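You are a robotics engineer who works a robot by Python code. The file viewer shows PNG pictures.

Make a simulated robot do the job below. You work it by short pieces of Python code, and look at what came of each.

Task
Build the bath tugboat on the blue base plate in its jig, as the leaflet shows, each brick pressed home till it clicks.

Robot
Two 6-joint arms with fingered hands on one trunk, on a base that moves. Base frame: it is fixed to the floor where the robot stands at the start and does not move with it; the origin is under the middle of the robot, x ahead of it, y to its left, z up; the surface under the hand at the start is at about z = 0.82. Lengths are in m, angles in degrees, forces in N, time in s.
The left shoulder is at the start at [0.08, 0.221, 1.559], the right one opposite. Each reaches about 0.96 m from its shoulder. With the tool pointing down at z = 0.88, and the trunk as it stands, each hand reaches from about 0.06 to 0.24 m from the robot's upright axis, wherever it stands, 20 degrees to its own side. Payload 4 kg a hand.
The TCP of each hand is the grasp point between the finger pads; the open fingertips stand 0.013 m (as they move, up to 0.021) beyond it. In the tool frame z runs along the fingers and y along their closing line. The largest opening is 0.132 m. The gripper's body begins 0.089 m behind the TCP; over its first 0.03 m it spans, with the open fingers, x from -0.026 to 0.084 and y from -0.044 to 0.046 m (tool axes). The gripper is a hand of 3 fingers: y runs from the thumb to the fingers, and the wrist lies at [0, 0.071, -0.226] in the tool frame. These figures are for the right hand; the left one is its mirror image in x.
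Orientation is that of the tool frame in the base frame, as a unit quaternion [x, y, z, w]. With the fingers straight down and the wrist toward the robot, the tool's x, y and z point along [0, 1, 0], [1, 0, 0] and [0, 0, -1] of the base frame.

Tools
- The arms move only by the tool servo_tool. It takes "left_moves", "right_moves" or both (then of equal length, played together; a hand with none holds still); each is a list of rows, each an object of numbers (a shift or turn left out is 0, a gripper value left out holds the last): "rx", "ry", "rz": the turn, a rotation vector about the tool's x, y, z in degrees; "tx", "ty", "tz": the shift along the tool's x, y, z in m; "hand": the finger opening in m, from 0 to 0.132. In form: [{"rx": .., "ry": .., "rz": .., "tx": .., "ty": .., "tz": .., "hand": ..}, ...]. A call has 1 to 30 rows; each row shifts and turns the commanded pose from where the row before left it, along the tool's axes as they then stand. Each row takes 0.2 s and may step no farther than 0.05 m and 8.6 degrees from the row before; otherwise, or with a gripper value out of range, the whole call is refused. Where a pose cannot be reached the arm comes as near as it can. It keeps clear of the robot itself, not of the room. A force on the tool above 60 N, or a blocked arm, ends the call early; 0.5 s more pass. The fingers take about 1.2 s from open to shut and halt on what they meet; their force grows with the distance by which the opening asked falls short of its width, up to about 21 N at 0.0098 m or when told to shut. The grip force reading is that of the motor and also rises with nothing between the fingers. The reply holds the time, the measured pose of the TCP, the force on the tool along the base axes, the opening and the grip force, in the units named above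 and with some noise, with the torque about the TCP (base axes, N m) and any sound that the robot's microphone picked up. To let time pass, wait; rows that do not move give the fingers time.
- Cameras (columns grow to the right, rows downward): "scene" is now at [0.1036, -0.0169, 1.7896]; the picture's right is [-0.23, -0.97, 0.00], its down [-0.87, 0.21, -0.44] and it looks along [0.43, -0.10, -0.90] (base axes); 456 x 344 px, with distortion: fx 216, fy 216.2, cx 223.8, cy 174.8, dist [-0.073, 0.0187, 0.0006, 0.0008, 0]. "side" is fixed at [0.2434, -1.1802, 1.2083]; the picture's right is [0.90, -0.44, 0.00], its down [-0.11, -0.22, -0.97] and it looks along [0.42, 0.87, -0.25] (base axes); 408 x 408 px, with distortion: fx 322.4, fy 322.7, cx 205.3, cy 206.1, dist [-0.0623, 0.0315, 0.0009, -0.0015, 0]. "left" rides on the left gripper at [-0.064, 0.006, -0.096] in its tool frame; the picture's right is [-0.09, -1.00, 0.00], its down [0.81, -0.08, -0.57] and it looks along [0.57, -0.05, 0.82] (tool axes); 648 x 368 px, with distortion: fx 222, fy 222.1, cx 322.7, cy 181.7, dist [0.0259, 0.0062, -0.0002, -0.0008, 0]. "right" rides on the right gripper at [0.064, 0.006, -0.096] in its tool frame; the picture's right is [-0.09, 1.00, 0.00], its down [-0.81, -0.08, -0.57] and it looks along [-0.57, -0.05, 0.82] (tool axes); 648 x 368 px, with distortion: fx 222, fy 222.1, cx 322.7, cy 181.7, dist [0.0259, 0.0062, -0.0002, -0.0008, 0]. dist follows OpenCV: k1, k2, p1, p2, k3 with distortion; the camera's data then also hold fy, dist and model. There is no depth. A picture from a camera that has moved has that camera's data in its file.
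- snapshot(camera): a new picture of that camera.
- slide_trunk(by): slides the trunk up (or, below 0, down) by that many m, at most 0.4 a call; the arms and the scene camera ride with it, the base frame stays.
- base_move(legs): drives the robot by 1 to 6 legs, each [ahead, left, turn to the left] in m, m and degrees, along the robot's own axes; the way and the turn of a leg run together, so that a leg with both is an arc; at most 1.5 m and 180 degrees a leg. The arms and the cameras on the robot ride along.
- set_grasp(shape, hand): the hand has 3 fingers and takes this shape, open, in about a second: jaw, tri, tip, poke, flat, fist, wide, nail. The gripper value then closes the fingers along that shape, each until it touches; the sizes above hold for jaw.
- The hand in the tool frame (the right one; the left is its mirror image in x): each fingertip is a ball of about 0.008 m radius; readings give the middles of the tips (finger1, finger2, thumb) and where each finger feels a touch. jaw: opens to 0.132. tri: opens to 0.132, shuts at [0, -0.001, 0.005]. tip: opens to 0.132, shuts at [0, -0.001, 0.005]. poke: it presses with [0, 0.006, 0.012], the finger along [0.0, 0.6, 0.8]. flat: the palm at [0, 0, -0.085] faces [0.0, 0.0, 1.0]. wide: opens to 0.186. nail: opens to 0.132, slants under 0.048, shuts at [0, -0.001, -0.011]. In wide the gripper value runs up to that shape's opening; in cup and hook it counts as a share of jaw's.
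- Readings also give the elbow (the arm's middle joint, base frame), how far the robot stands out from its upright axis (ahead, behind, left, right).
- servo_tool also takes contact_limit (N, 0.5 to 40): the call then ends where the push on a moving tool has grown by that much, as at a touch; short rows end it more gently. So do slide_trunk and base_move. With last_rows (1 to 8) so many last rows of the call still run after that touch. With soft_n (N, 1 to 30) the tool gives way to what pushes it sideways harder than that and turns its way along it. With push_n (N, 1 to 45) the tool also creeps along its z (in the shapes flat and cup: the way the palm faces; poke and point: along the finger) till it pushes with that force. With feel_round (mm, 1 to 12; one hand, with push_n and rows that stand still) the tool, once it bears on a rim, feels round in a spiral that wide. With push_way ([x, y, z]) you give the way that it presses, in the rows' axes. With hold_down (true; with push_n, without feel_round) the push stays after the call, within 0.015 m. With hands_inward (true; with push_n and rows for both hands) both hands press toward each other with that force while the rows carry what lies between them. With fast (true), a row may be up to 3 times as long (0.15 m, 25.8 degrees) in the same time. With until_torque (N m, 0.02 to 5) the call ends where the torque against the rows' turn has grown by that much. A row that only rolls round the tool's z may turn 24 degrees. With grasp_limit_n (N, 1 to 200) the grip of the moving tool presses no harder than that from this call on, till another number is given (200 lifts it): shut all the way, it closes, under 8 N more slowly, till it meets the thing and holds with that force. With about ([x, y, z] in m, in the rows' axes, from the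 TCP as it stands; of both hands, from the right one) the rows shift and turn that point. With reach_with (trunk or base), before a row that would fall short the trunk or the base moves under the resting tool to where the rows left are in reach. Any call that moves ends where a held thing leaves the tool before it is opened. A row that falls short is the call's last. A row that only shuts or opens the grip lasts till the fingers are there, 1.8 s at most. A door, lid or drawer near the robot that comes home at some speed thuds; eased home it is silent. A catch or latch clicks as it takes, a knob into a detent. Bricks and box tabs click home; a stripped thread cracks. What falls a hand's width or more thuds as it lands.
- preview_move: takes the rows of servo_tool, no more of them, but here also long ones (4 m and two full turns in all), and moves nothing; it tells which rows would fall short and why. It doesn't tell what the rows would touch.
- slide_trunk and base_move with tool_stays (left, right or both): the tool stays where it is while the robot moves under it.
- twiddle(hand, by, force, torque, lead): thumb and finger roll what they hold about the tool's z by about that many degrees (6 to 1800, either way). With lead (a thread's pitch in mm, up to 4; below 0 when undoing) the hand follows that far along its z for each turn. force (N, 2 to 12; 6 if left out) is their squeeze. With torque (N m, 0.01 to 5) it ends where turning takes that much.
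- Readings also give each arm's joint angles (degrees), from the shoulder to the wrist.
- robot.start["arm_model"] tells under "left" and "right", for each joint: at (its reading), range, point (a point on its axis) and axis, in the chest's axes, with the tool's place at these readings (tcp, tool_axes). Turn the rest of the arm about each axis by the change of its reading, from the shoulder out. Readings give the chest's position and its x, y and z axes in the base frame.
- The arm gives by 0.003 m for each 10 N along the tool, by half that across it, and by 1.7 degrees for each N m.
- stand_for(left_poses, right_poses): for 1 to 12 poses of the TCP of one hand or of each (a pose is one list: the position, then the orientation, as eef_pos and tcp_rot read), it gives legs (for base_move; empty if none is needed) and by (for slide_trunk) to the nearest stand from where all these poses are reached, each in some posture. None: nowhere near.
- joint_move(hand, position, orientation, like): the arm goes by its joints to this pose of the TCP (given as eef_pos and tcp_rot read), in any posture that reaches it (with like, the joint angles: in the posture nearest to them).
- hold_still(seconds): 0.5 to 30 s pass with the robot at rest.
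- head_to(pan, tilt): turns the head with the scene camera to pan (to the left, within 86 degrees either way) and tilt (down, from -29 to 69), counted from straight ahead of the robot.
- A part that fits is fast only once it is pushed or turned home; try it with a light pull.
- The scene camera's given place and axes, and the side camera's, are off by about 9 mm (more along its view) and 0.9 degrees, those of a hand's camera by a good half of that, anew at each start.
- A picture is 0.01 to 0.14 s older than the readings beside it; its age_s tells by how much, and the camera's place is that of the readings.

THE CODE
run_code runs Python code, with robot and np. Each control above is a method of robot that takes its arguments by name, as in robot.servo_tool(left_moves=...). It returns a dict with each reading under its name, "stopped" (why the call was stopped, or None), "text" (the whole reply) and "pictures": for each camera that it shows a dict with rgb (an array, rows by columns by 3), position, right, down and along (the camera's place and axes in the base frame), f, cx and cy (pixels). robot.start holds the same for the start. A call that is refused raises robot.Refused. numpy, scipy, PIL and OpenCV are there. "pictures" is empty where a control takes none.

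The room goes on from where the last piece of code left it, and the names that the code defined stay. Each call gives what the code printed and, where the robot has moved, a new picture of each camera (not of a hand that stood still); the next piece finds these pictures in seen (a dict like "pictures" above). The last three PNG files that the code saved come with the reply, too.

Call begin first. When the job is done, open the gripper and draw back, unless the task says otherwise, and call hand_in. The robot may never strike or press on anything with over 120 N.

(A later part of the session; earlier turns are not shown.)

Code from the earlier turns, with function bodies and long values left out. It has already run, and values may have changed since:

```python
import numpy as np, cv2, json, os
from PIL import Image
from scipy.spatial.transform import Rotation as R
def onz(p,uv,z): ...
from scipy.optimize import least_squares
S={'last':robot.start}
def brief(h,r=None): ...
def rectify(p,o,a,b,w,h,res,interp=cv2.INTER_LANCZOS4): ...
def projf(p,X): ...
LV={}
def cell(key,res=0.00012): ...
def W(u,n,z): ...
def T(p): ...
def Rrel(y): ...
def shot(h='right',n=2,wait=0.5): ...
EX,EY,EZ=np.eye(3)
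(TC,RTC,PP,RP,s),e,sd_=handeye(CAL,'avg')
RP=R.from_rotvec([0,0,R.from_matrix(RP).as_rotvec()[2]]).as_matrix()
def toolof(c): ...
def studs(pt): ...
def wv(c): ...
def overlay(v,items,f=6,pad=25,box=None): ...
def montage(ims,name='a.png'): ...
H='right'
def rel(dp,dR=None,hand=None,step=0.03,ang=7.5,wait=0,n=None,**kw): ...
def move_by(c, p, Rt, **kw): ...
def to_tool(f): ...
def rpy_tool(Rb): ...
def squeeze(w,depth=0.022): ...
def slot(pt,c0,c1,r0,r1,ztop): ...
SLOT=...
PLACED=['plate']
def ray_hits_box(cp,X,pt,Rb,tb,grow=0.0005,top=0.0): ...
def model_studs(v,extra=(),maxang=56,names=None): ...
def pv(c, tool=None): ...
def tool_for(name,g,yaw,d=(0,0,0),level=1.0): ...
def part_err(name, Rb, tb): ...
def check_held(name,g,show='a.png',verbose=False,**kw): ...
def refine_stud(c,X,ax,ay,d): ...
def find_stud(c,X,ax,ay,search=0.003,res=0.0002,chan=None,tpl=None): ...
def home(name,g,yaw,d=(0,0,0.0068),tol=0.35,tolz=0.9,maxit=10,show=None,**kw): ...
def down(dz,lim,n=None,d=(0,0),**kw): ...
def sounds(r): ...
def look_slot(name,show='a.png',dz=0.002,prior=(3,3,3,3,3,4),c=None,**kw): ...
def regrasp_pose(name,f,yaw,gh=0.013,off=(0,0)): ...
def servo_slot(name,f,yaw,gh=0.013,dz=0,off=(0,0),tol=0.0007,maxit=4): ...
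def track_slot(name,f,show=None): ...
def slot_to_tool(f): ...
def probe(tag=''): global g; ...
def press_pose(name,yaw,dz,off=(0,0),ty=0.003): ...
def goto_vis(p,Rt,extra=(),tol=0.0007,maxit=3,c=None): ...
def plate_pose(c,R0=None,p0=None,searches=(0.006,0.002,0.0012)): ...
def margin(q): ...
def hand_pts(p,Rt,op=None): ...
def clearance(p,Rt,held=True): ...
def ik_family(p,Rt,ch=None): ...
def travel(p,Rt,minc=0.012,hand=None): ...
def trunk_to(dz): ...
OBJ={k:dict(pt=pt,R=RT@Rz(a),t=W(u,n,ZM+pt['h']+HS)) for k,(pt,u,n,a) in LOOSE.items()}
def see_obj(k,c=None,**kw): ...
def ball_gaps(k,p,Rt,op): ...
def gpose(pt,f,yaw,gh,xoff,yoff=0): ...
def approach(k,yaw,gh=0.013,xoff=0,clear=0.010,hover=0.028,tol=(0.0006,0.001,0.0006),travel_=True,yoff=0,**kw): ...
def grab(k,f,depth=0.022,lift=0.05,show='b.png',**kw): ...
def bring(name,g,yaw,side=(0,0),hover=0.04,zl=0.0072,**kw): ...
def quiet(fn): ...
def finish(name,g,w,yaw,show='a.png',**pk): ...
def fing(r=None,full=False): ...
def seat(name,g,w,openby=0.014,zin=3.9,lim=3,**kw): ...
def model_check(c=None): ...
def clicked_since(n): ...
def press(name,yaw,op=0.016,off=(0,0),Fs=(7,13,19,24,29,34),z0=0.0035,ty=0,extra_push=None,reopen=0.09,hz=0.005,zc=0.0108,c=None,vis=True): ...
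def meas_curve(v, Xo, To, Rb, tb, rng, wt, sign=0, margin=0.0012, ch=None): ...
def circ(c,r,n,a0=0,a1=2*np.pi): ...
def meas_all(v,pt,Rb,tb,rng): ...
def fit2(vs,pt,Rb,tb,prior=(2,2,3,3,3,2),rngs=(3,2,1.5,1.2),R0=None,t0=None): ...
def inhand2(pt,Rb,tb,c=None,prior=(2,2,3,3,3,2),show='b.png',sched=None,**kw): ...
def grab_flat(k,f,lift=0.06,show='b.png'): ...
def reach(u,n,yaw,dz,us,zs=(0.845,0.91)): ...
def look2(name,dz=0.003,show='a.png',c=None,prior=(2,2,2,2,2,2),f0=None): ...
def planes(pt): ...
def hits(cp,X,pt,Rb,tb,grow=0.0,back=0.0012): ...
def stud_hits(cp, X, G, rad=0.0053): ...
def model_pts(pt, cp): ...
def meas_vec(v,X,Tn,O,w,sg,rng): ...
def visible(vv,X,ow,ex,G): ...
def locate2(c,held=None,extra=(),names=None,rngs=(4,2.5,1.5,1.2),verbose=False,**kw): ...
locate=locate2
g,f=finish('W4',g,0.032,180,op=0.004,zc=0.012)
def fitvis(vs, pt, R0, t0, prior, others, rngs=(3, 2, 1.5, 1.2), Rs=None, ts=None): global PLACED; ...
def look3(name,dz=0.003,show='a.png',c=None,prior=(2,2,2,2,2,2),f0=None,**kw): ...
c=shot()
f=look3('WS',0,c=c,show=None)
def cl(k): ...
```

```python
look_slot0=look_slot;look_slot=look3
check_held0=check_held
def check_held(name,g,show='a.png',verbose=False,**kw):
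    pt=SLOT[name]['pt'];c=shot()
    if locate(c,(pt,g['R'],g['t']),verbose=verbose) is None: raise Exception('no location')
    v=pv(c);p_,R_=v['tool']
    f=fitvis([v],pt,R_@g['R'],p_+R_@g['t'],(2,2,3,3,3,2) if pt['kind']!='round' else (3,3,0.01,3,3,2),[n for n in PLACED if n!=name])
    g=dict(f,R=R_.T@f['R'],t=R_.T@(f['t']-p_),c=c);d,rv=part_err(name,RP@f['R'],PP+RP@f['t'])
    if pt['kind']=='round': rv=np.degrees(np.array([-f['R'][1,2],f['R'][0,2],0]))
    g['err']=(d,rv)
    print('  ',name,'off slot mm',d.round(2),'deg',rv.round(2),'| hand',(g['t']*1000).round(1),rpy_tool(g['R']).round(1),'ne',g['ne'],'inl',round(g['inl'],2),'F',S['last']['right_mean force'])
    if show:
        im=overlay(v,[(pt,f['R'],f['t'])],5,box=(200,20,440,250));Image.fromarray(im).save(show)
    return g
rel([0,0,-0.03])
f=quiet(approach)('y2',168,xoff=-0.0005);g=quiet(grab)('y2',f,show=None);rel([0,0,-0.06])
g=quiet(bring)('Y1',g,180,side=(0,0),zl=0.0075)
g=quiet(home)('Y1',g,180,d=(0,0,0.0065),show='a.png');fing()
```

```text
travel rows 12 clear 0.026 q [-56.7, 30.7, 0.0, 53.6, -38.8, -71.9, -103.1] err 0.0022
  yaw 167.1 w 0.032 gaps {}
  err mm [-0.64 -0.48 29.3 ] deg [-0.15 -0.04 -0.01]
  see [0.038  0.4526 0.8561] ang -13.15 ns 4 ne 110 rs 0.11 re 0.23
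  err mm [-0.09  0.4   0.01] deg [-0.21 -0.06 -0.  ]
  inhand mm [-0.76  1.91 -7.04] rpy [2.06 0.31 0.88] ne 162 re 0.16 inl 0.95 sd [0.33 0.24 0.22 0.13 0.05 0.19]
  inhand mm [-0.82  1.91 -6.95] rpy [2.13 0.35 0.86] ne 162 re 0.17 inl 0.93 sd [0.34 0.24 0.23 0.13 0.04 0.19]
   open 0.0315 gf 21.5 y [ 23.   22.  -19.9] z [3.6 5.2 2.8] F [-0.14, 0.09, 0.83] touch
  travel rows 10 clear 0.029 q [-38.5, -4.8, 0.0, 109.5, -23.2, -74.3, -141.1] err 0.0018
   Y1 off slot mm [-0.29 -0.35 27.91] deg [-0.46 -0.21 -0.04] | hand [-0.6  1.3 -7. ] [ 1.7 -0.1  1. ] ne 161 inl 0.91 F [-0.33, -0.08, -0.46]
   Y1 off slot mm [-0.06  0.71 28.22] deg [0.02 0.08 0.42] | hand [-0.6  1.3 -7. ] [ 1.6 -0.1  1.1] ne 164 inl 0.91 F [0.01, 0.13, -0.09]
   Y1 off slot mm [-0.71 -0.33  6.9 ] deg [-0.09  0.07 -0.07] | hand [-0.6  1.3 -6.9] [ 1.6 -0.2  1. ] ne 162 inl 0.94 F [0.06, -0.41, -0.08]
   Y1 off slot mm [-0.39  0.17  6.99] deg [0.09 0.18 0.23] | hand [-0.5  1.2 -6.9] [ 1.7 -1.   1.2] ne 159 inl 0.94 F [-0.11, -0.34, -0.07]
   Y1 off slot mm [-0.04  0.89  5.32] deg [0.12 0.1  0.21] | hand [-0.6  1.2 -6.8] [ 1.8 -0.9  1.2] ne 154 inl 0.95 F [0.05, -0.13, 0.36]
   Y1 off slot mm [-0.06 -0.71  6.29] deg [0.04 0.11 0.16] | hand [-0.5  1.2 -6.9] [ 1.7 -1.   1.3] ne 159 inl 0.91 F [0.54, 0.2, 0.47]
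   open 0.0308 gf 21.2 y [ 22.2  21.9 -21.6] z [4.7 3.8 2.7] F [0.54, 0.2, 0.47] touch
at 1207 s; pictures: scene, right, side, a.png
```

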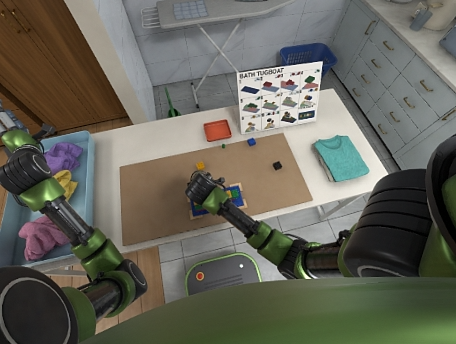

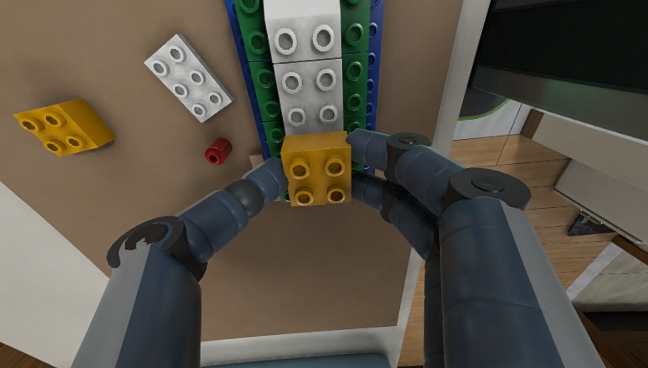

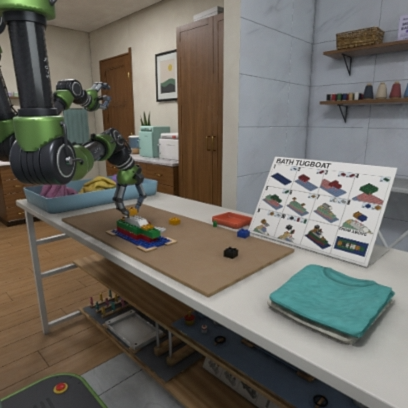

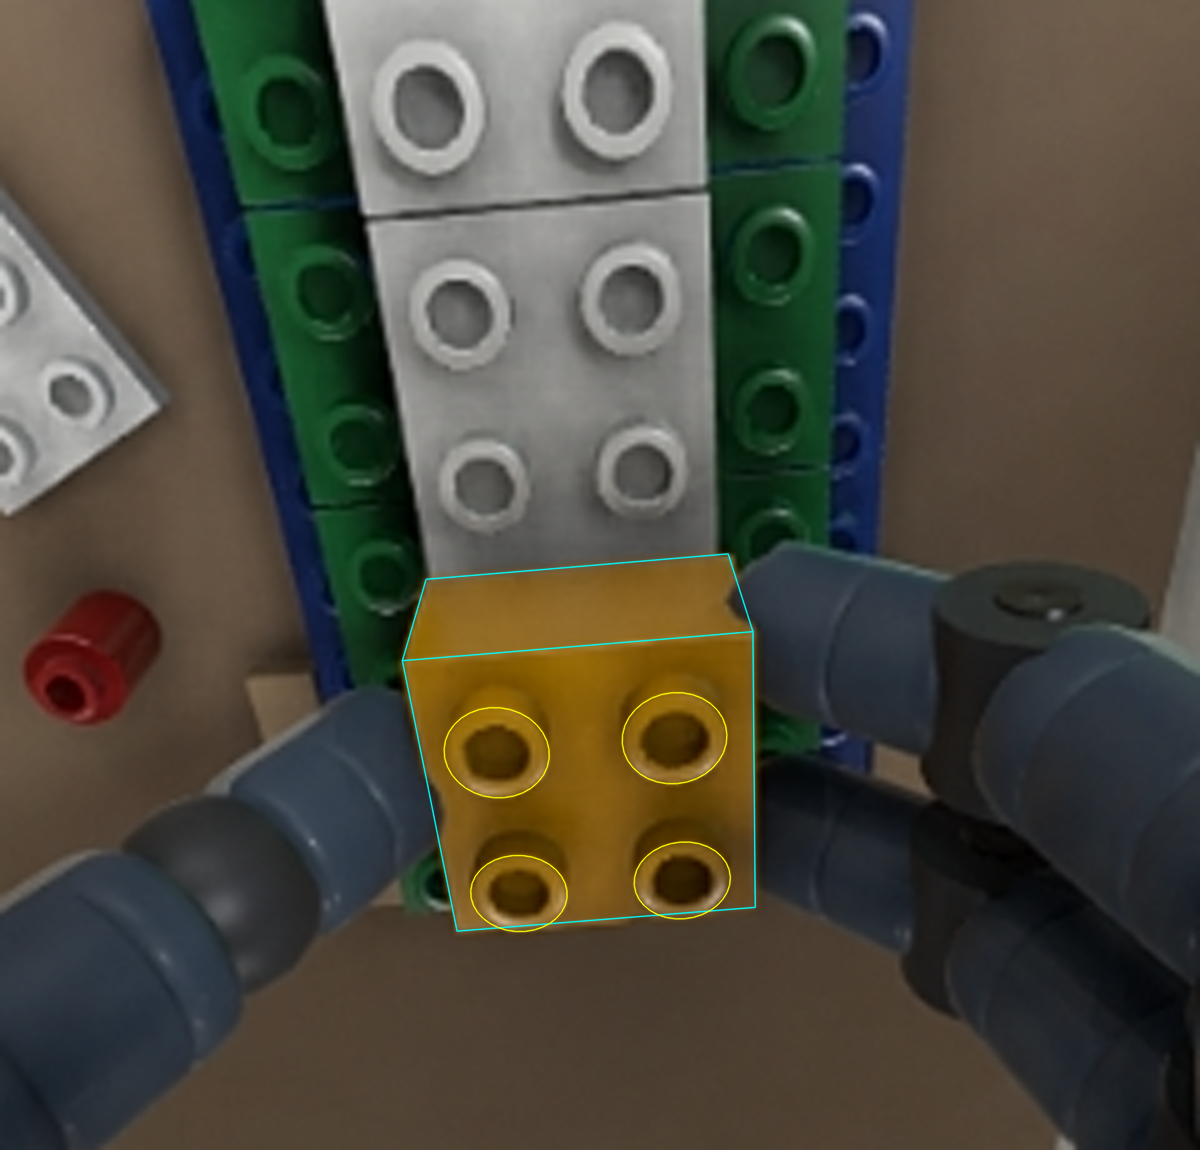

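```python
def home(name,g,yaw,d=(0,0,0.0068),tol=0.35,tolz=0.9,maxit=10,show=None,tolr=0.5,**kw):
    for it in range(maxit):
        e,rv=g['err'];e=e-np.array(d)*1000
        if np.abs(e[:2]).max()<tol and abs(e[2])<tolz and np.abs(rv).max()<tolr: break
        p,Rt=tool_for(name,g,yaw,d)
        if np.abs(rv).max()<tolr*0.9:
            p0,R0=toolof(g['c']);k=np.where(np.abs(e)<1.3,0.55,0.9);p,Rt=p0-RP@(e*k)/1000,R0
        r=move_by(g['c'],p,Rt,contact_limit=4)
        if r['stopped']: brief(H)
        g=check_held(name,g,show=show,**kw)
    return g
g=home('Y1',g,180,d=(0,0,0.0062))
g,f=finish('Y1',g,0.032,180,op=0.005,zc=0.012)
```

```text
Y1 off slot mm [-0.07 -0.7   6.31] deg [0.01 0.12 0.19] | hand [-0.5  1.2 -6.9] [ 1.7 -1.   1.2] ne 159 inl 0.91 F [0.4, 0.06, -0.11]
   Y1 off slot mm [-0.07 -0.71  6.32] deg [-0.    0.13  0.18] | hand [-0.5  1.2 -6.9] [ 1.6 -1.   1.2] ne 159 inl 0.91 F [-0.15, -0.33, 0.2]
   Y1 off slot mm [0.23 0.05 5.7 ] deg [0.1 0.1 0.2] | hand [-0.6  1.2 -6.8] [ 1.7 -0.9  1.2] ne 154 inl 0.94 F [0.01, 0.14, -0.05]
  down 0.0032048824166407025 F [0.6, -0.6, 0.5] z 0.9158 free
   Y1 off slot mm [0.42 0.32 3.84] deg [0.28 0.88 0.02] | hand [-0.4  1.2 -7. ] [ 1.9 -1.7  1.4] ne 157 inl 0.95 F [0.46, 0.1, 1.16]
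   open 0.0308 gf 20.4 y [ 22.2  20.7 -21.6] z [4.7 4.3 2.7] F [0.46, 0.1, 1.16] touch
   Y1 lies mm [-0.13 -0.18  3.76] top [0.67 0.03 3.75] deg [-0.52  1.94  0.15] ne 187 inl 0.94 sd [0.31 0.24 0.2  0.11 0.04 0.17] nloc 768
  at [ 0.04  0.02 -0.06] True
  push 7  z 4.2 F [-1.65 -0.59  4.74] open 0.0055 gf 0.1 
  push 13  z 1.9 F [-1.81 -1.99 12.23] open 0.0061 gf 0.0 
   SOUND 1223.2 heard click
  push 19 click z 0.5 F [ 0.75 -1.01 19.04] open 0.0063 gf 0.1 
   open 0.0063 gf 0.0 y [ 13.2  10.9 -12. ] z [6.  6.4 4. ] F [2.5, 0.7, 8.4] touch
   Y1 lies mm [-0.07 -0.01  0.51] top [ 0.33 -0.12  0.51] deg [ 0.27  0.95 -0.19] ne 195 inl 0.92 sd [0.42 0.3  0.24 0.15 0.05 0.31] nloc 1078
Y1 clicked
at 1228 s; pictures: scene, right, side, a.png
```

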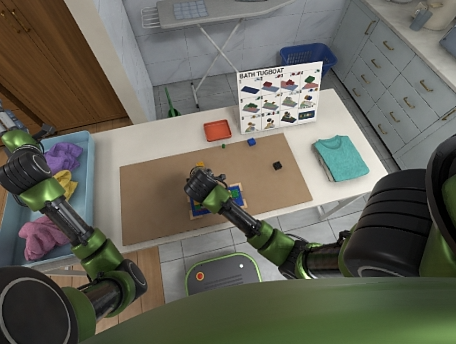

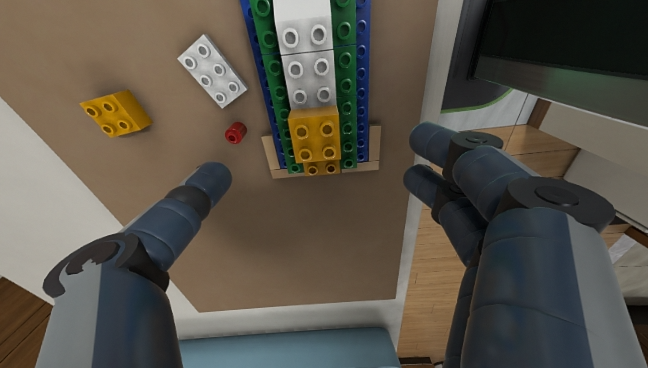

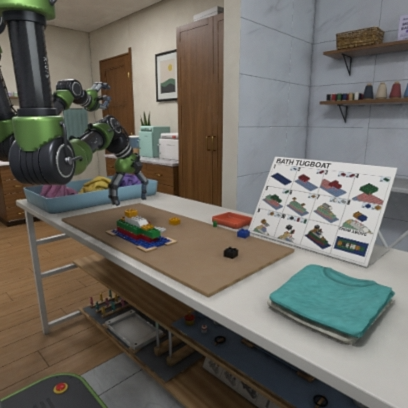

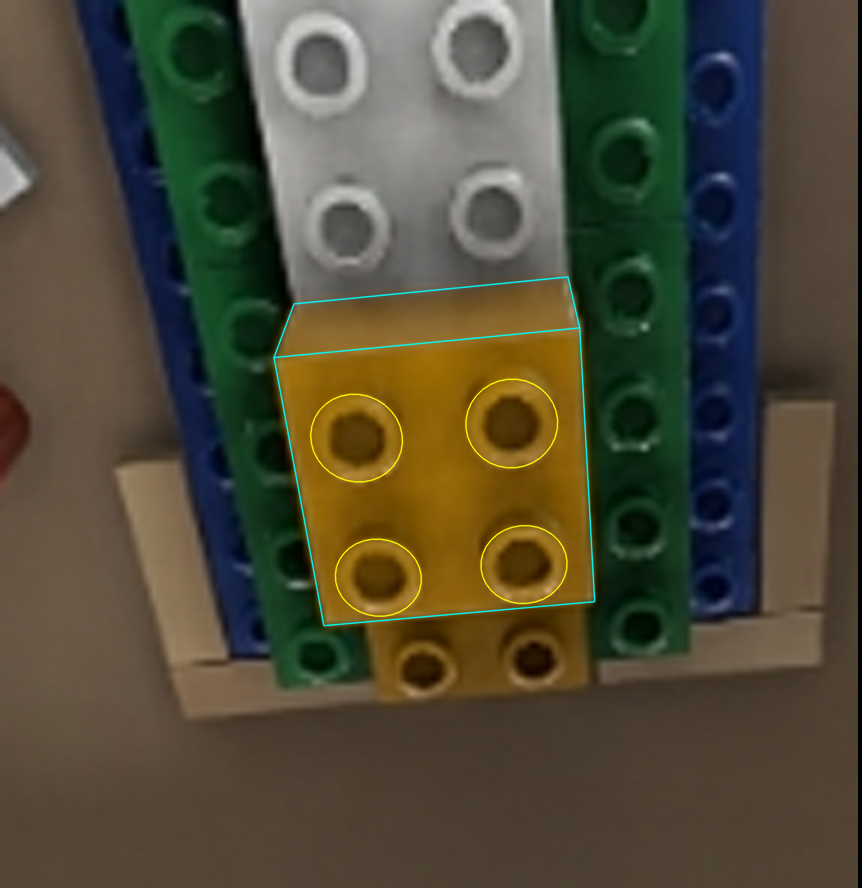

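```python
rel([0,0,-0.02]);trunk_to(-0.12)
print(clearance(W(0.558,0.68,0.85),Rrel(98)),clearance(W(0.558,0.68,0.905),Rrel(98)))
travel(W(0.558,0.66,0.93),Rrel(98),hand=0.062)
c=shot();o=OBJ['bl'];montage([overlay(wv(c),[(o['pt'],o['R'],o['t'])],5,50)],'a.png')
```

```text
trunk [0.0886, -0.254, 1.4397] None [0.2706 0.413  0.9781]
-0.029000000000000026 0.026000000000000023
  travel rows 15 clear 0.038 q [0.1, 30.7, 0.0, 68.9, -39.7, -92.3, -102.1] err 0.0017
at 1235 s; pictures: scene, right, left, side, a.png
```

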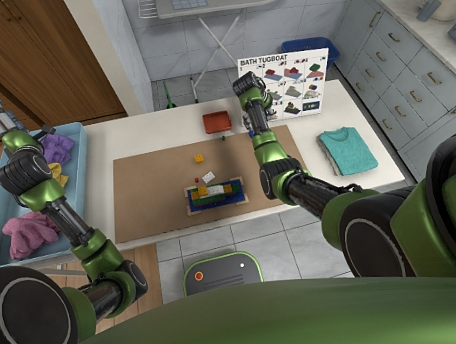

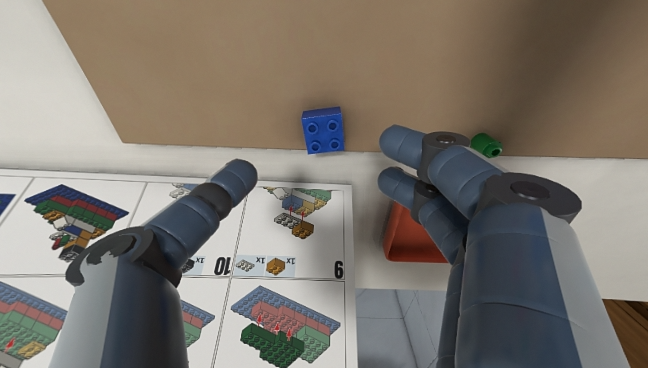

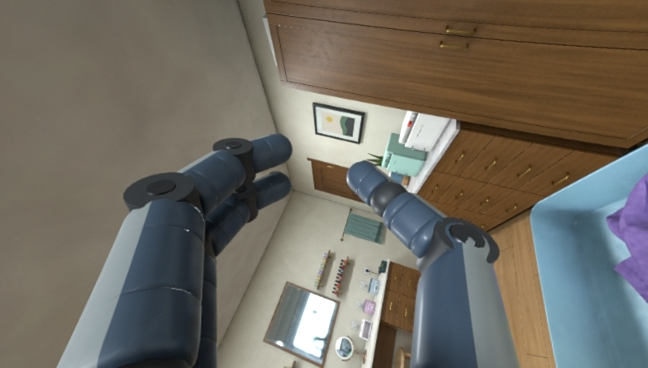

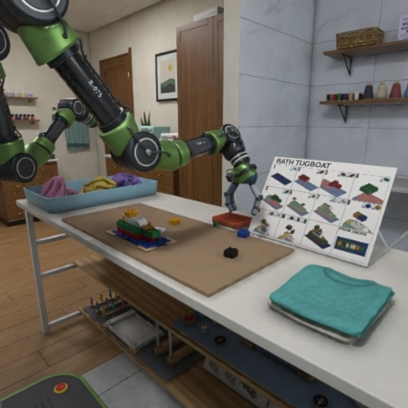

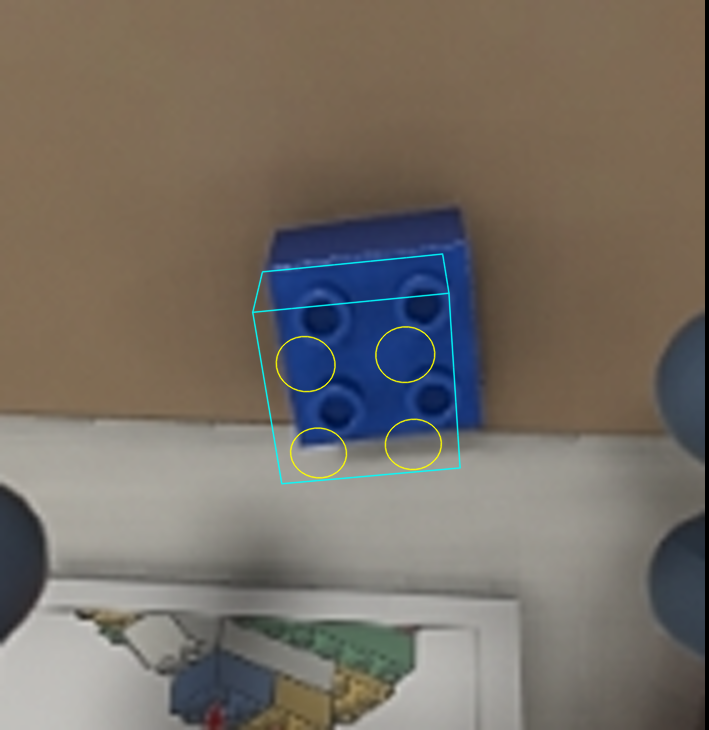

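```python
f=see_obj('bl',c=c,rad=0.014,show='c.png')
v=wv(c);print('rg',T(onz(v,(496,151),0.8561)) if 'onz' in globals() else None)
f=quiet(approach)('bl',98,xoff=-0.0005);g=quiet(grab)('bl',f,show='b.png');rel([0,0,-0.06])
```

```text
see [0.5554 0.672  0.8565] ang 9.54 ns 4 ne 116 rs 0.1 re 0.13
rg [[0.4129 0.6797 0.8561]]
  travel rows 2 clear 0.026 q [-0.4, 32.4, 0.0, 62.0, -39.7, -87.5, -99.6] err 0.0008
  yaw 99.7 w 0.032 gaps {}
  err mm [-0.44 -0.49 -1.81] deg [-0.17 -0.11 -0.16]
  see [0.555  0.6718 0.856 ] ang 9.88 ns 4 ne 110 rs 0.07 re 0.25
  err mm [0.36 0.42 0.32] deg [-0.16 -0.16 -0.25]
  inhand mm [-0.25  1.54 -6.62] rpy [  1.52  -1.23 -91.55] ne 166 re 0.12 inl 0.99 sd [0.32 0.23 0.21 0.13 0.04 0.19]
  inhand mm [-0.21  1.55 -6.7 ] rpy [  1.51  -1.3  -91.58] ne 167 re 0.12 inl 0.98 sd [0.32 0.23 0.21 0.12 0.04 0.19]
   open 0.0312 gf 21.4 y [ 22.1  22.9 -21.4] z [4.6 5.2 2.2] F [-0.16, 0.41, -0.07] touch
at 1249 s; pictures: scene, right, side, c.png, b.png
```

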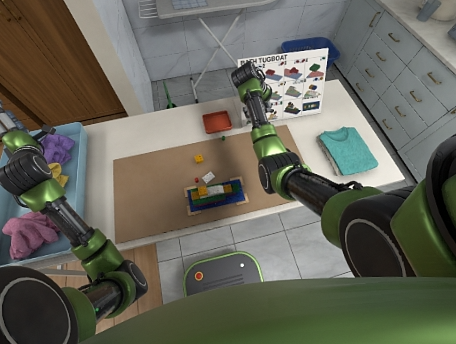

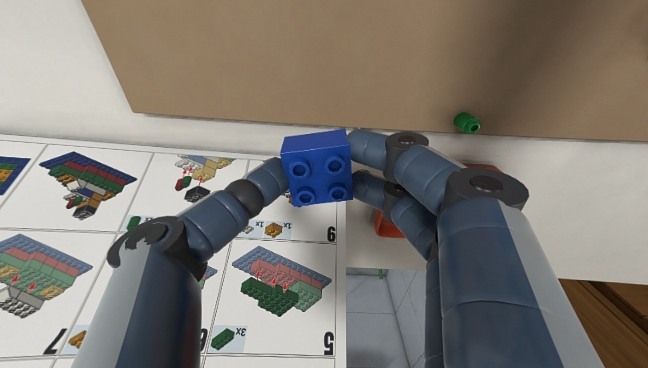

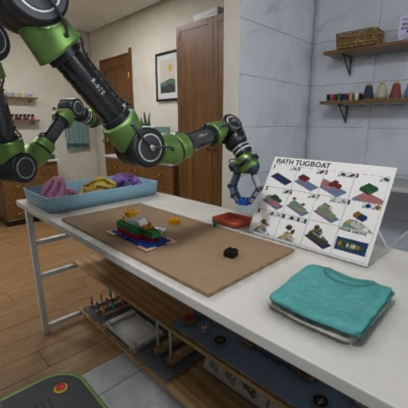

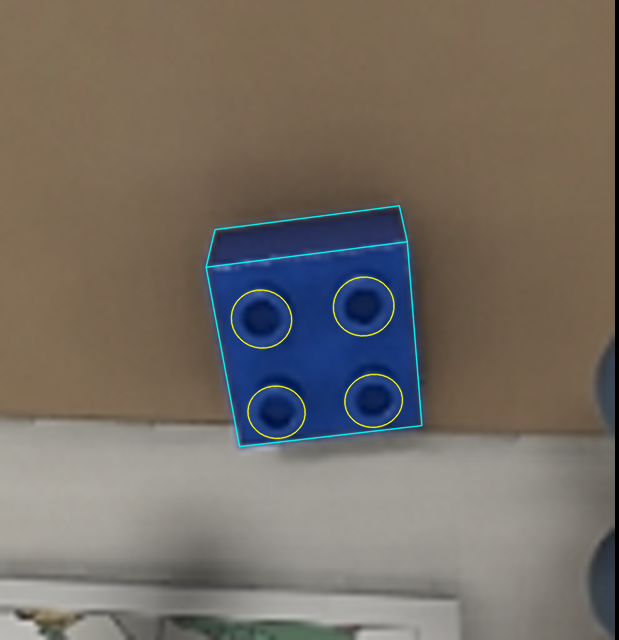

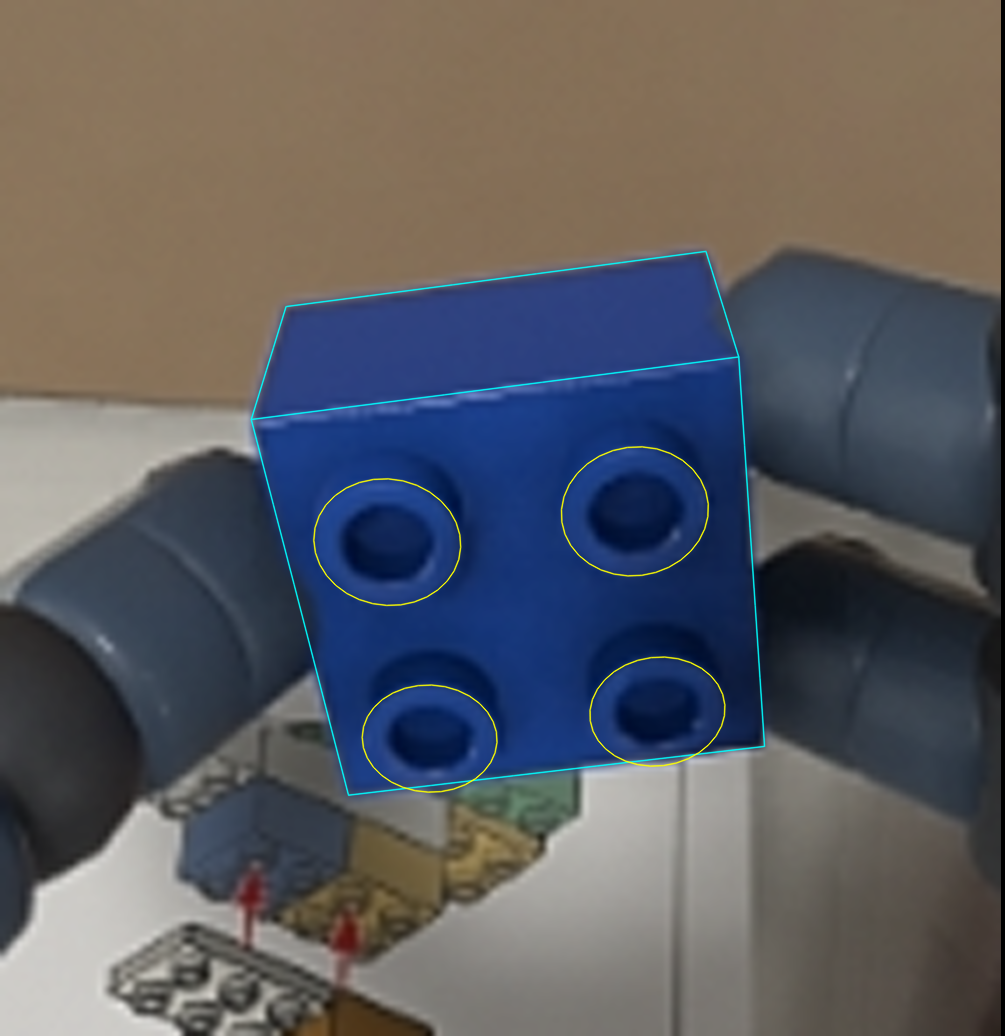

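```python
OBJ['rg']['t']=W(0.4129,0.6797,0.8561)
p,Rt=tool_for('BL',g,180,(0.003,0,0.065));travel(p,Rt);trunk_to(-0.03)
g=quiet(bring)('BL',g,180,side=(0.0028,0),hover=0.052,zl=0.0075)
g=quiet(home)('BL',g,180,d=(0.0002,0,0.0063),show='a.png');fing()
```

```text
travel rows 14 clear 0.027 q [-34.9, -3.5, 0.0, 124.2, -22.8, -88.9, -149.3] err 0.0022
  trunk [0.088, -0.2544, 1.5232] None [0.3076 0.4147 0.9772]
  travel rows 2 clear 0.022 q [-35.2, -7.5, 0.0, 111.5, -24.4, -73.5, -142.3] err 0.0014
   BL off slot mm [ 2.28  1.35 51.62] deg [-0.11  0.47 -0.38] | hand [-0.2  1.2 -6.6] [  1.1  -1.8 -91.3] ne 157 inl 0.9 F [0.35, -0.43, 0.41]
   BL off slot mm [ 3.54 -0.5  28.26] deg [-0.47 -0.01  0.16] | hand [-0.1  1.2 -6.7] [  0.9  -1.7 -91.3] ne 161 inl 0.87 F [-0.43, -0.09, -0.15]
   BL off slot mm [ 2.84 -0.48  7.34] deg [-0.14 -0.44  0.15] | hand [-0.1  1.2 -6.8] [  0.9  -1.4 -91.4] ne 163 inl 0.88 F [0.38, -0.25, -0.12]
   BL off slot mm [-0.42  0.18  6.83] deg [ 0.31 -0.14 -0.36] | hand [-0.3  0.9 -6.6] [  0.4  -1.1 -91.4] ne 160 inl 0.89 F [0.31, -0.27, -0.13]
   BL off slot mm [0.11 0.44 5.72] deg [ 0.45 -0.14 -0.4 ] | hand [-0.4  0.8 -6.5] [  0.6  -1.1 -91.4] ne 159 inl 0.87 F [-0.12, -0.14, -0.26]
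   BL off slot mm [ 0.22 -0.13  6.22] deg [-0.09 -0.01  0.06] | hand [-0.3  0.9 -6.6] [  0.5  -1.1 -91.4] ne 160 inl 0.88 F [0.02, 0.12, 0.07]
   open 0.0304 gf 21.3 y [ 21.   22.2 -20.6] z [4.1 4.3 2.8] F [0.02, 0.12, 0.07] touch
at 1266 s; pictures: scene, right, left, side, a.png
```

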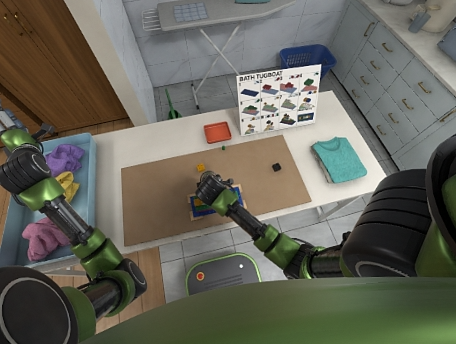

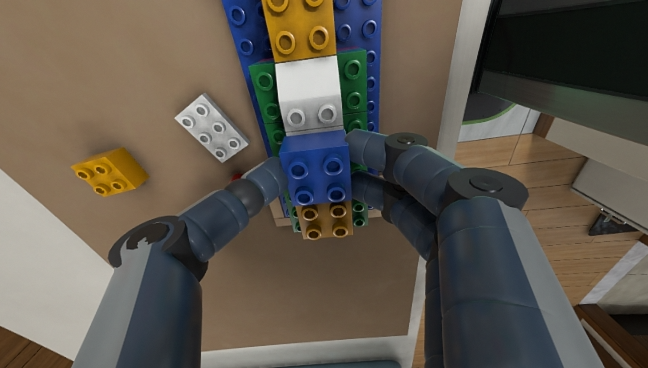

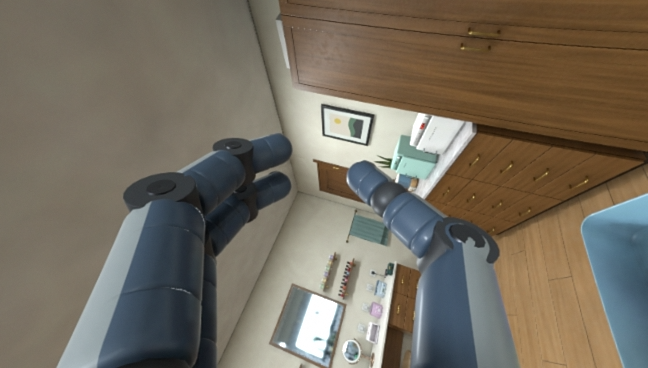

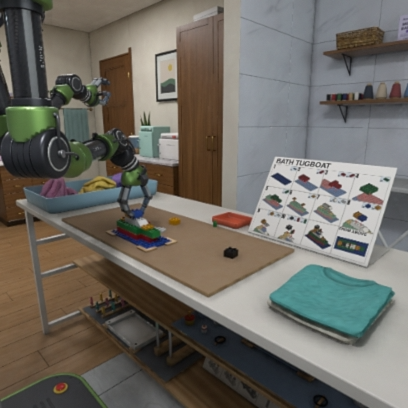

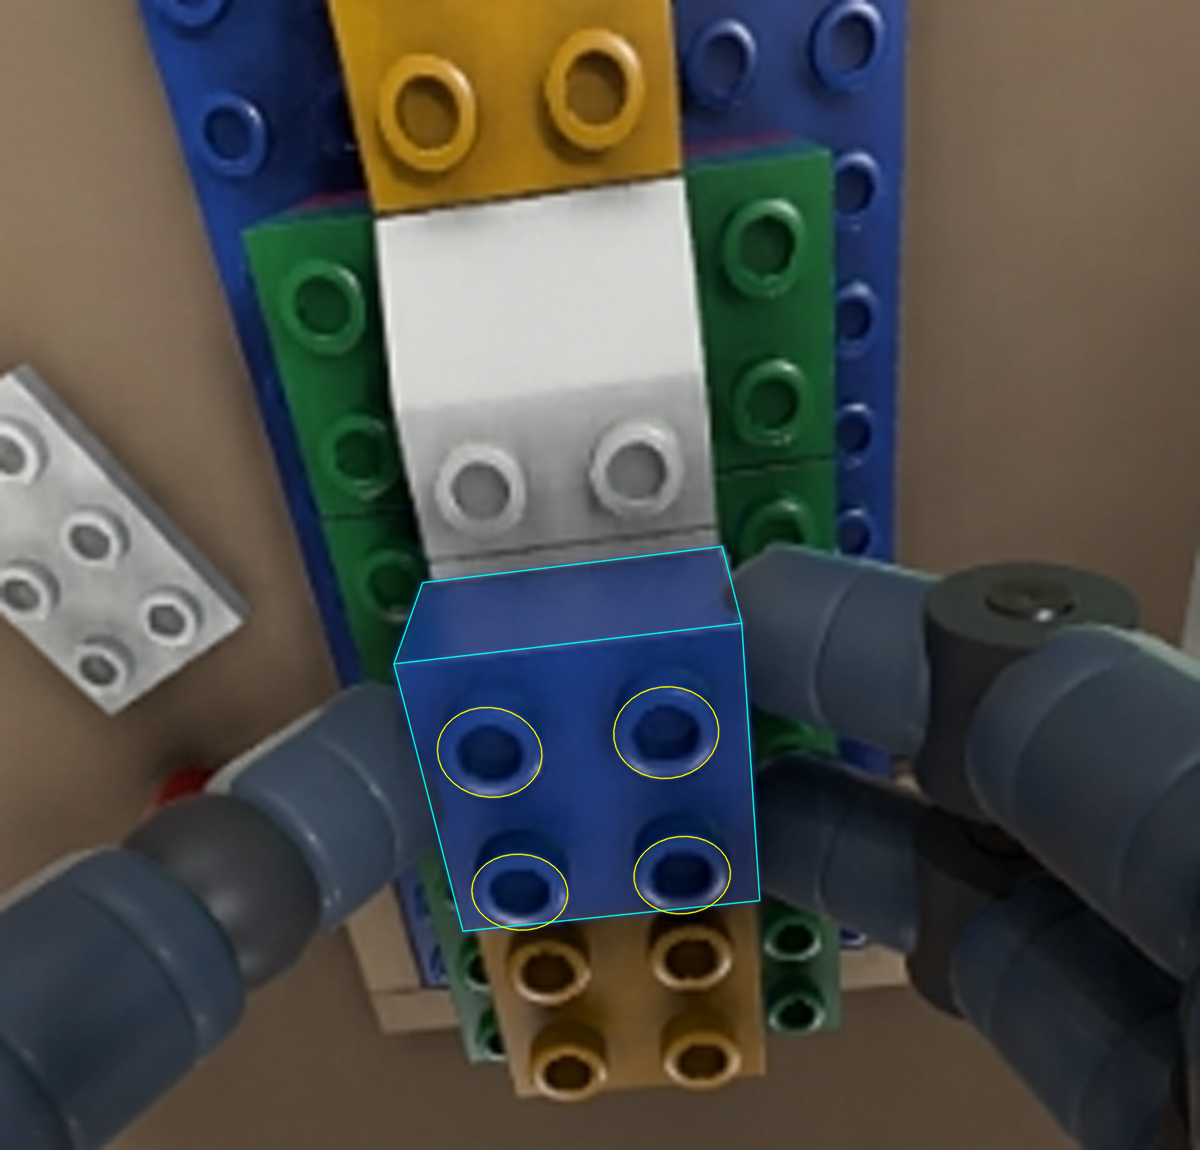

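```python
g,f=finish('BL',g,0.032,180,op=0.005,zc=0.012)
```

```text
down 0.00371884632776306 F [-0.3, 0.2, 0.4] z 0.9159 free
   BL off slot mm [-0.38 -0.01  3.43] deg [ 0.01  0.54 -0.03] | hand [-0.2  0.9 -6.7] [  0.6  -1.6 -91.3] ne 160 inl 0.87 F [0.07, 0.53, 1.36]
   open 0.0304 gf 21.5 y [ 21.   22.2 -20.6] z [4.1 4.3 2.8] F [0.07, 0.53, 1.36] touch
   BL lies mm [-0.21 -0.1   3.69] top [ 0.05 -0.14  3.69] deg [ 0.1   0.62 -0.21] ne 186 inl 0.89 sd [0.3  0.24 0.21 0.11 0.04 0.17] nloc 997
  at [ 0.02  0.01 -0.12] True
  push 7  z 2.7 F [-1.21 -0.3   4.57] open 0.006 gf 0.0 
   SOUND 1278.2 heard click
  push 13 click z 1.3 F [-1.71 -1.75 11.58] open 0.0053 gf 0.0 
   open 0.0045 gf 0.1 y [  9.9  10.7 -10.8] z [4.9 4.6 3.6] F [0.0, 0.6, 6.9] touch
   BL lies mm [-0.01 -0.14  1.09] top [ 0.37 -0.13  1.09] deg [-0.02  0.9   0.09] ne 202 inl 0.91 sd [0.43 0.33 0.25 0.16 0.06 0.34] nloc 1316
BL clicked
at 1283 s; pictures: scene, right, side, a.png
```

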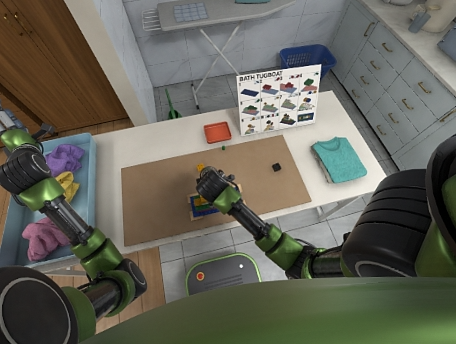

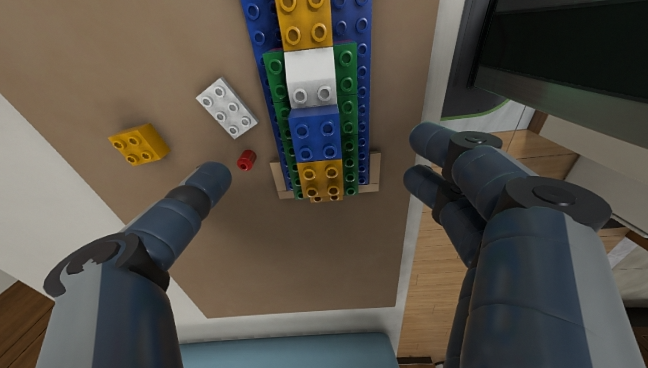

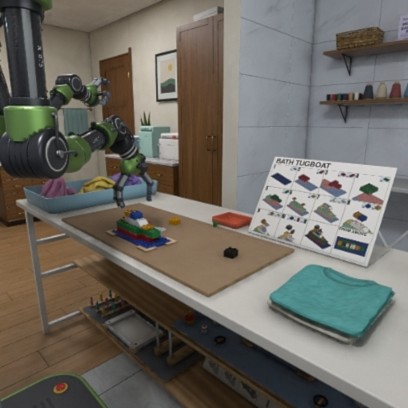

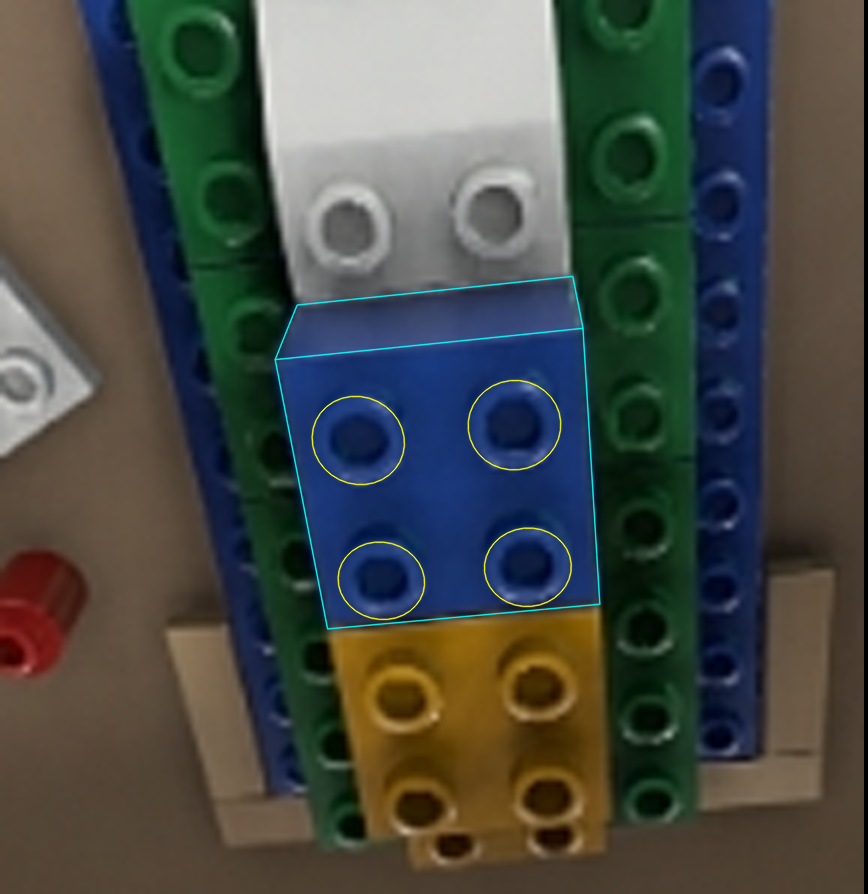

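```python
cA=f['c']
trunk_to(0.02)
travel(W(0.29,0.375,0.935),Rrel(125),hand=0.10)
cB=shot(n=3);locate(cB,verbose=True)
def multi(name,cs,prior=(2,2,2,2,2,2)):
    s=SLOT[name];oth=[n for n in PLACED if n!=name]
    f=fitvis([pv(c) for c in cs],s['pt'],s['R'],s['t'],prior if s['pt']['kind']!='round' else (2,2,.01,2,2,2),oth);d,rv=part_err(name,RP@f['R'],PP+RP@f['t'])
    print('  ',name,'mm',d.round(2),'top',((f['t']-s['t'])*1000).round(2),'deg',rv.round(2),'ne',f['ne'],'inl',round(f['inl'],2),'sd',f['sd'].round(2));return f
locate(cA)
for n in ('BL','Y1','W4','WS'): multi(n,[cA,cB])
v=pv(cB);Image.fromarray(rectify(v,np.array([-0.11,-0.0157,0.10]),EX,-EZ,0.19,0.08,0.00012)).save('a.png')
```

```text
trunk [0.0874, -0.2537, 1.5765] None [0.3029 0.4143 0.9587]
Traceback (most recent call last):
  File "code122", line 3, in <module>
    travel(W(0.29,0.375,0.935),Rrel(125),hand=0.10)
    ~~~~~~^^^^^^^^^^^^^^^^^^^^^^^^^^^^^^^^^^^^^^^^^
  File "code55", line 30, in travel
    if best[0]<minc: raise Exception(f'clearance {best[0]}')
                     ^^^^^^^^^^^^^^^^^^^^^^^^^^^^^^^^^^^^^^^
Exception: clearance -0.008035610079036429
at 1284 s; pictures: scene, left, side
```

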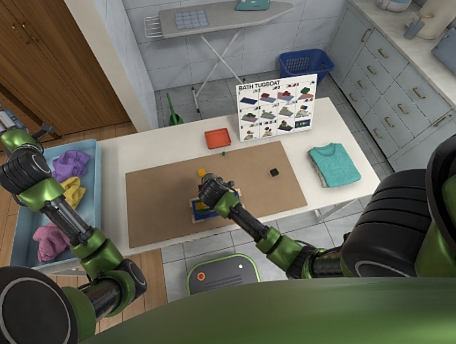

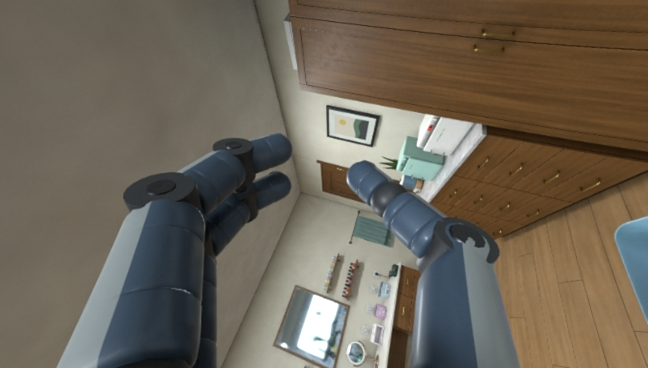

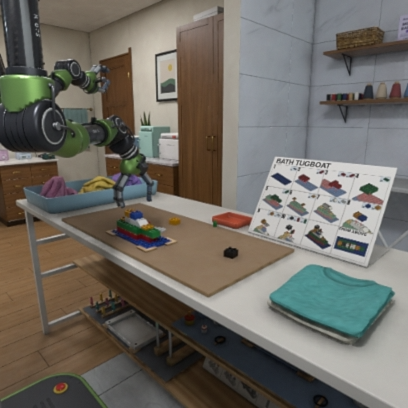

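```python
travel(W(0.30,0.372,0.96),Rrel(122),hand=0.10)
cB=shot(n=3);locate(cB,verbose=True)
def multi(name,cs,prior=(2,2,2,2,2,2)):
    s=SLOT[name];oth=[n for n in PLACED if n!=name]
    f=fitvis([pv(c) for c in cs],s['pt'],s['R'],s['t'],prior if s['pt']['kind']!='round' else (2,2,.01,2,2,2),oth);d,rv=part_err(name,RP@f['R'],PP+RP@f['t'])
    print('  ',name,'mm',d.round(2),'top',((f['t']-s['t'])*1000).round(2),'deg',rv.round(2),'ne',f['ne'],'inl',round(f['inl'],2),'sd',f['sd'].round(2));return f
locate(cA)
for n in ('BL','Y1','W4','WS'): multi(n,[cA,cB])
v=pv(cB);Image.fromarray(rectify(v,np.array([-0.11,-0.0157,0.10]),EX,-EZ,0.19,0.08,0.00012)).save('a.png')
for us in (0.5,0.55,0.6,0.65,0.7): print(us,[(dz,reach(0.307,0.498,207,dz,us),reach(0.31,0.414,180,dz,us,(0.93,0.98))) for dz in (0.02,-0.05,-0.1)])
```

```text
travel rows 10 clear 0.018 q [-44.4, -4.4, 0.0, 98.6, -39.8, -101.0, -83.1] err 0.0013
  locate2 n 2628 of 2750 med 0.26 inl 0.85 shift mm [ 0.88 -1.31  0.1 ] rot [-0.08  0.04 -0.12]
   BL mm [-0.46  0.19  0.09] top [-0.05 -0.06  0.09] deg [0.58 0.99 0.15] ne 395 inl 0.88 sd [0.31 0.24 0.19 0.06 0.05 0.12]
   Y1 mm [-0.3   0.39 -0.19] top [-0.1   0.03 -0.2 ] deg [ 0.87  0.48 -0.1 ] ne 342 inl 0.94 sd [0.35 0.36 0.25 0.09 0.06 0.13]
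   W4 mm [-0.04 -0.26  0.56] top [-0.06  0.05  0.56] deg [-0.75 -0.07 -0.04] ne 120 inl 0.98 sd [0.62 0.65 0.35 0.3  0.3  0.61]
   WS mm [ 0.27  0.33 -0.04] top [ 0.07  0.01 -0.04] deg [ 0.78 -0.48  0.  ] ne 270 inl 0.94 sd [0.34 0.32 0.25 0.06 0.07 0.14]
0.5 [(0.02, (-1, -23), (32, -36)), (-0.05, (-1, -23), (23, -35)), (-0.1, (-1, -22), (17, -35))]
0.55 [(0.02, (-1, -31), (38, -42)), (-0.05, (-1, -32), (28, -42)), (-0.1, (-1, -32), (22, -42))]
0.6 [(0.02, (5, -36), (43, -47)), (-0.05, (3, -36), (34, -47)), (-0.1, (2, -36), (28, -47))]
0.65 [(0.02, (13, -41), (44, -52)), (-0.05, (9, -41), (34, -52)), (-0.1, (8, -41), (27, -52))]
0.7 [(0.02, (6, -45), (44, -56)), (-0.05, (15, -45), (34, -56)), (-0.1, (13, -45), (27, -56))]
at 1288 s; pictures: scene, right, side, a.png
```

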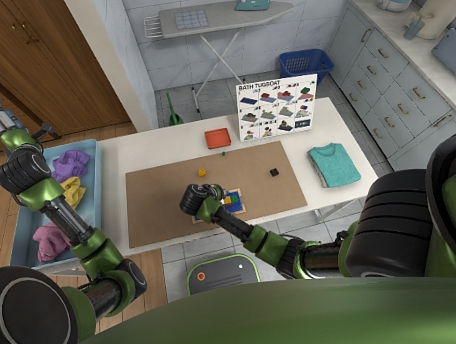

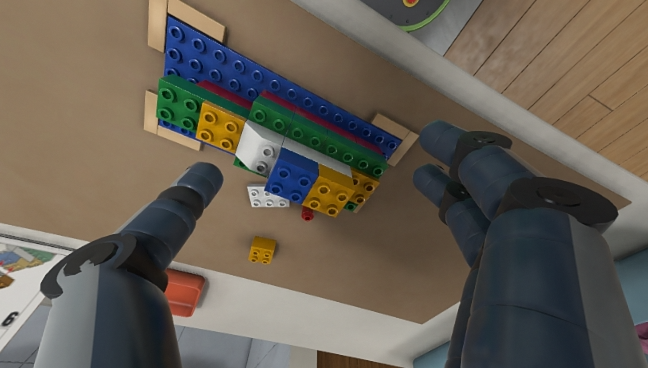

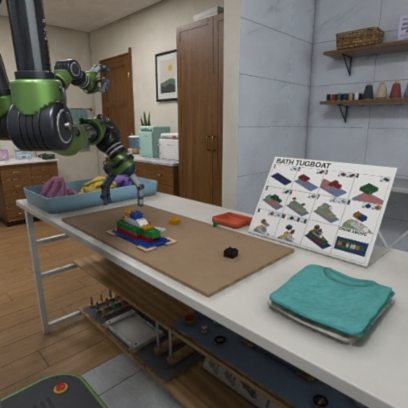

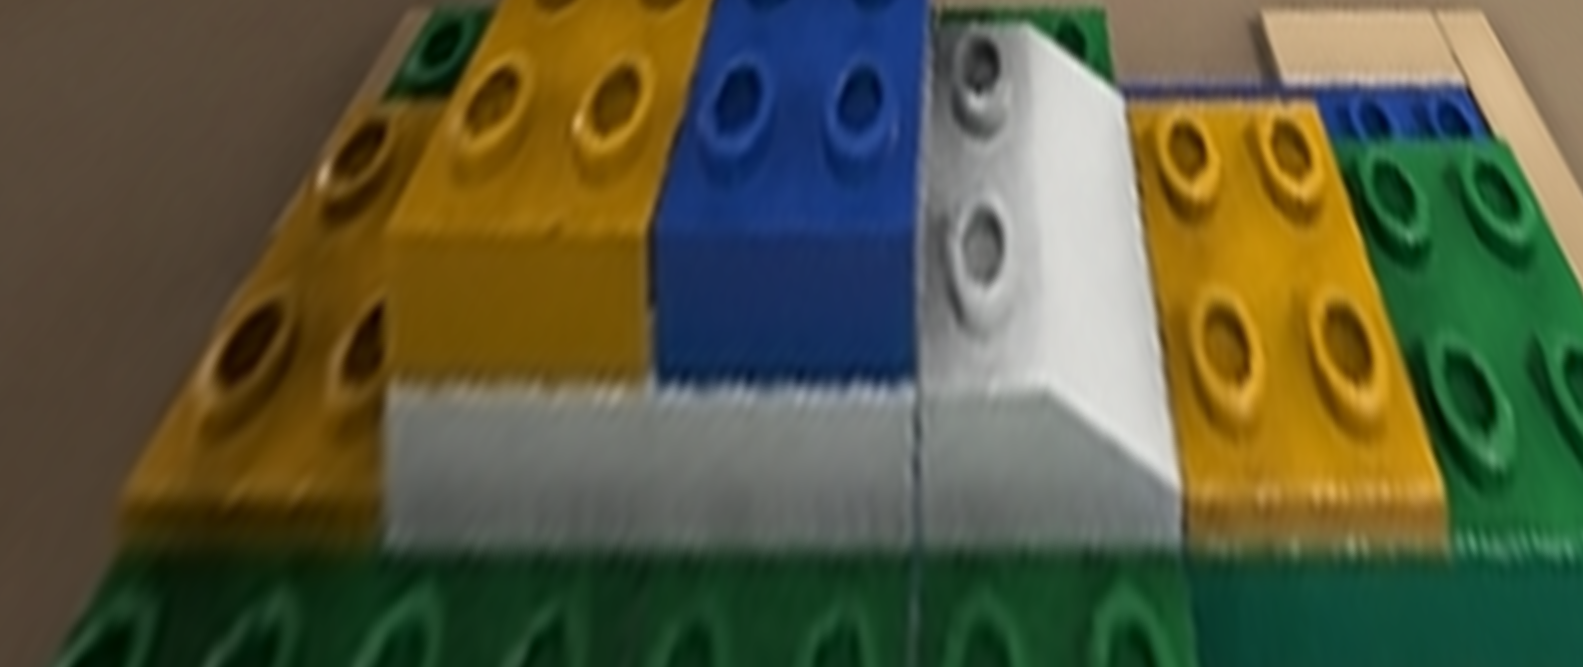

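```python
us=0.4865
print([(y,reach(0.311,0.414,y,0.02,us,(0.925,0.98))) for y in (-90,90,180)])
rel([0,0,-0.02])
travel(W(0.305,0.50,0.965),Rrel(-63),hand=0.075)
c=shot();f=see_obj('wp',c=c,show=None)
v=wv(c);o=OBJ['rr'];montage([overlay(v,[(OBJ['wp']['pt'],f['R'],f['t']),(o['pt'],o['R'],o['t'])],5,60)],'a.png')
```

```text
[(-90, (31, -17)), (90, (-1, -36)), (180, (30, -33))]
  travel rows 31 clear 0.036 q [-15.1, 13.1, 0.0, 78.6, 39.5, -98.7, 82.0] err 0.0014
  see [0.3059 0.5008 0.843 ] ang 26.34 ns 6 ne 141 rs 0.08 re 0.21
at 1297 s; pictures: scene, right, side, a.png
```

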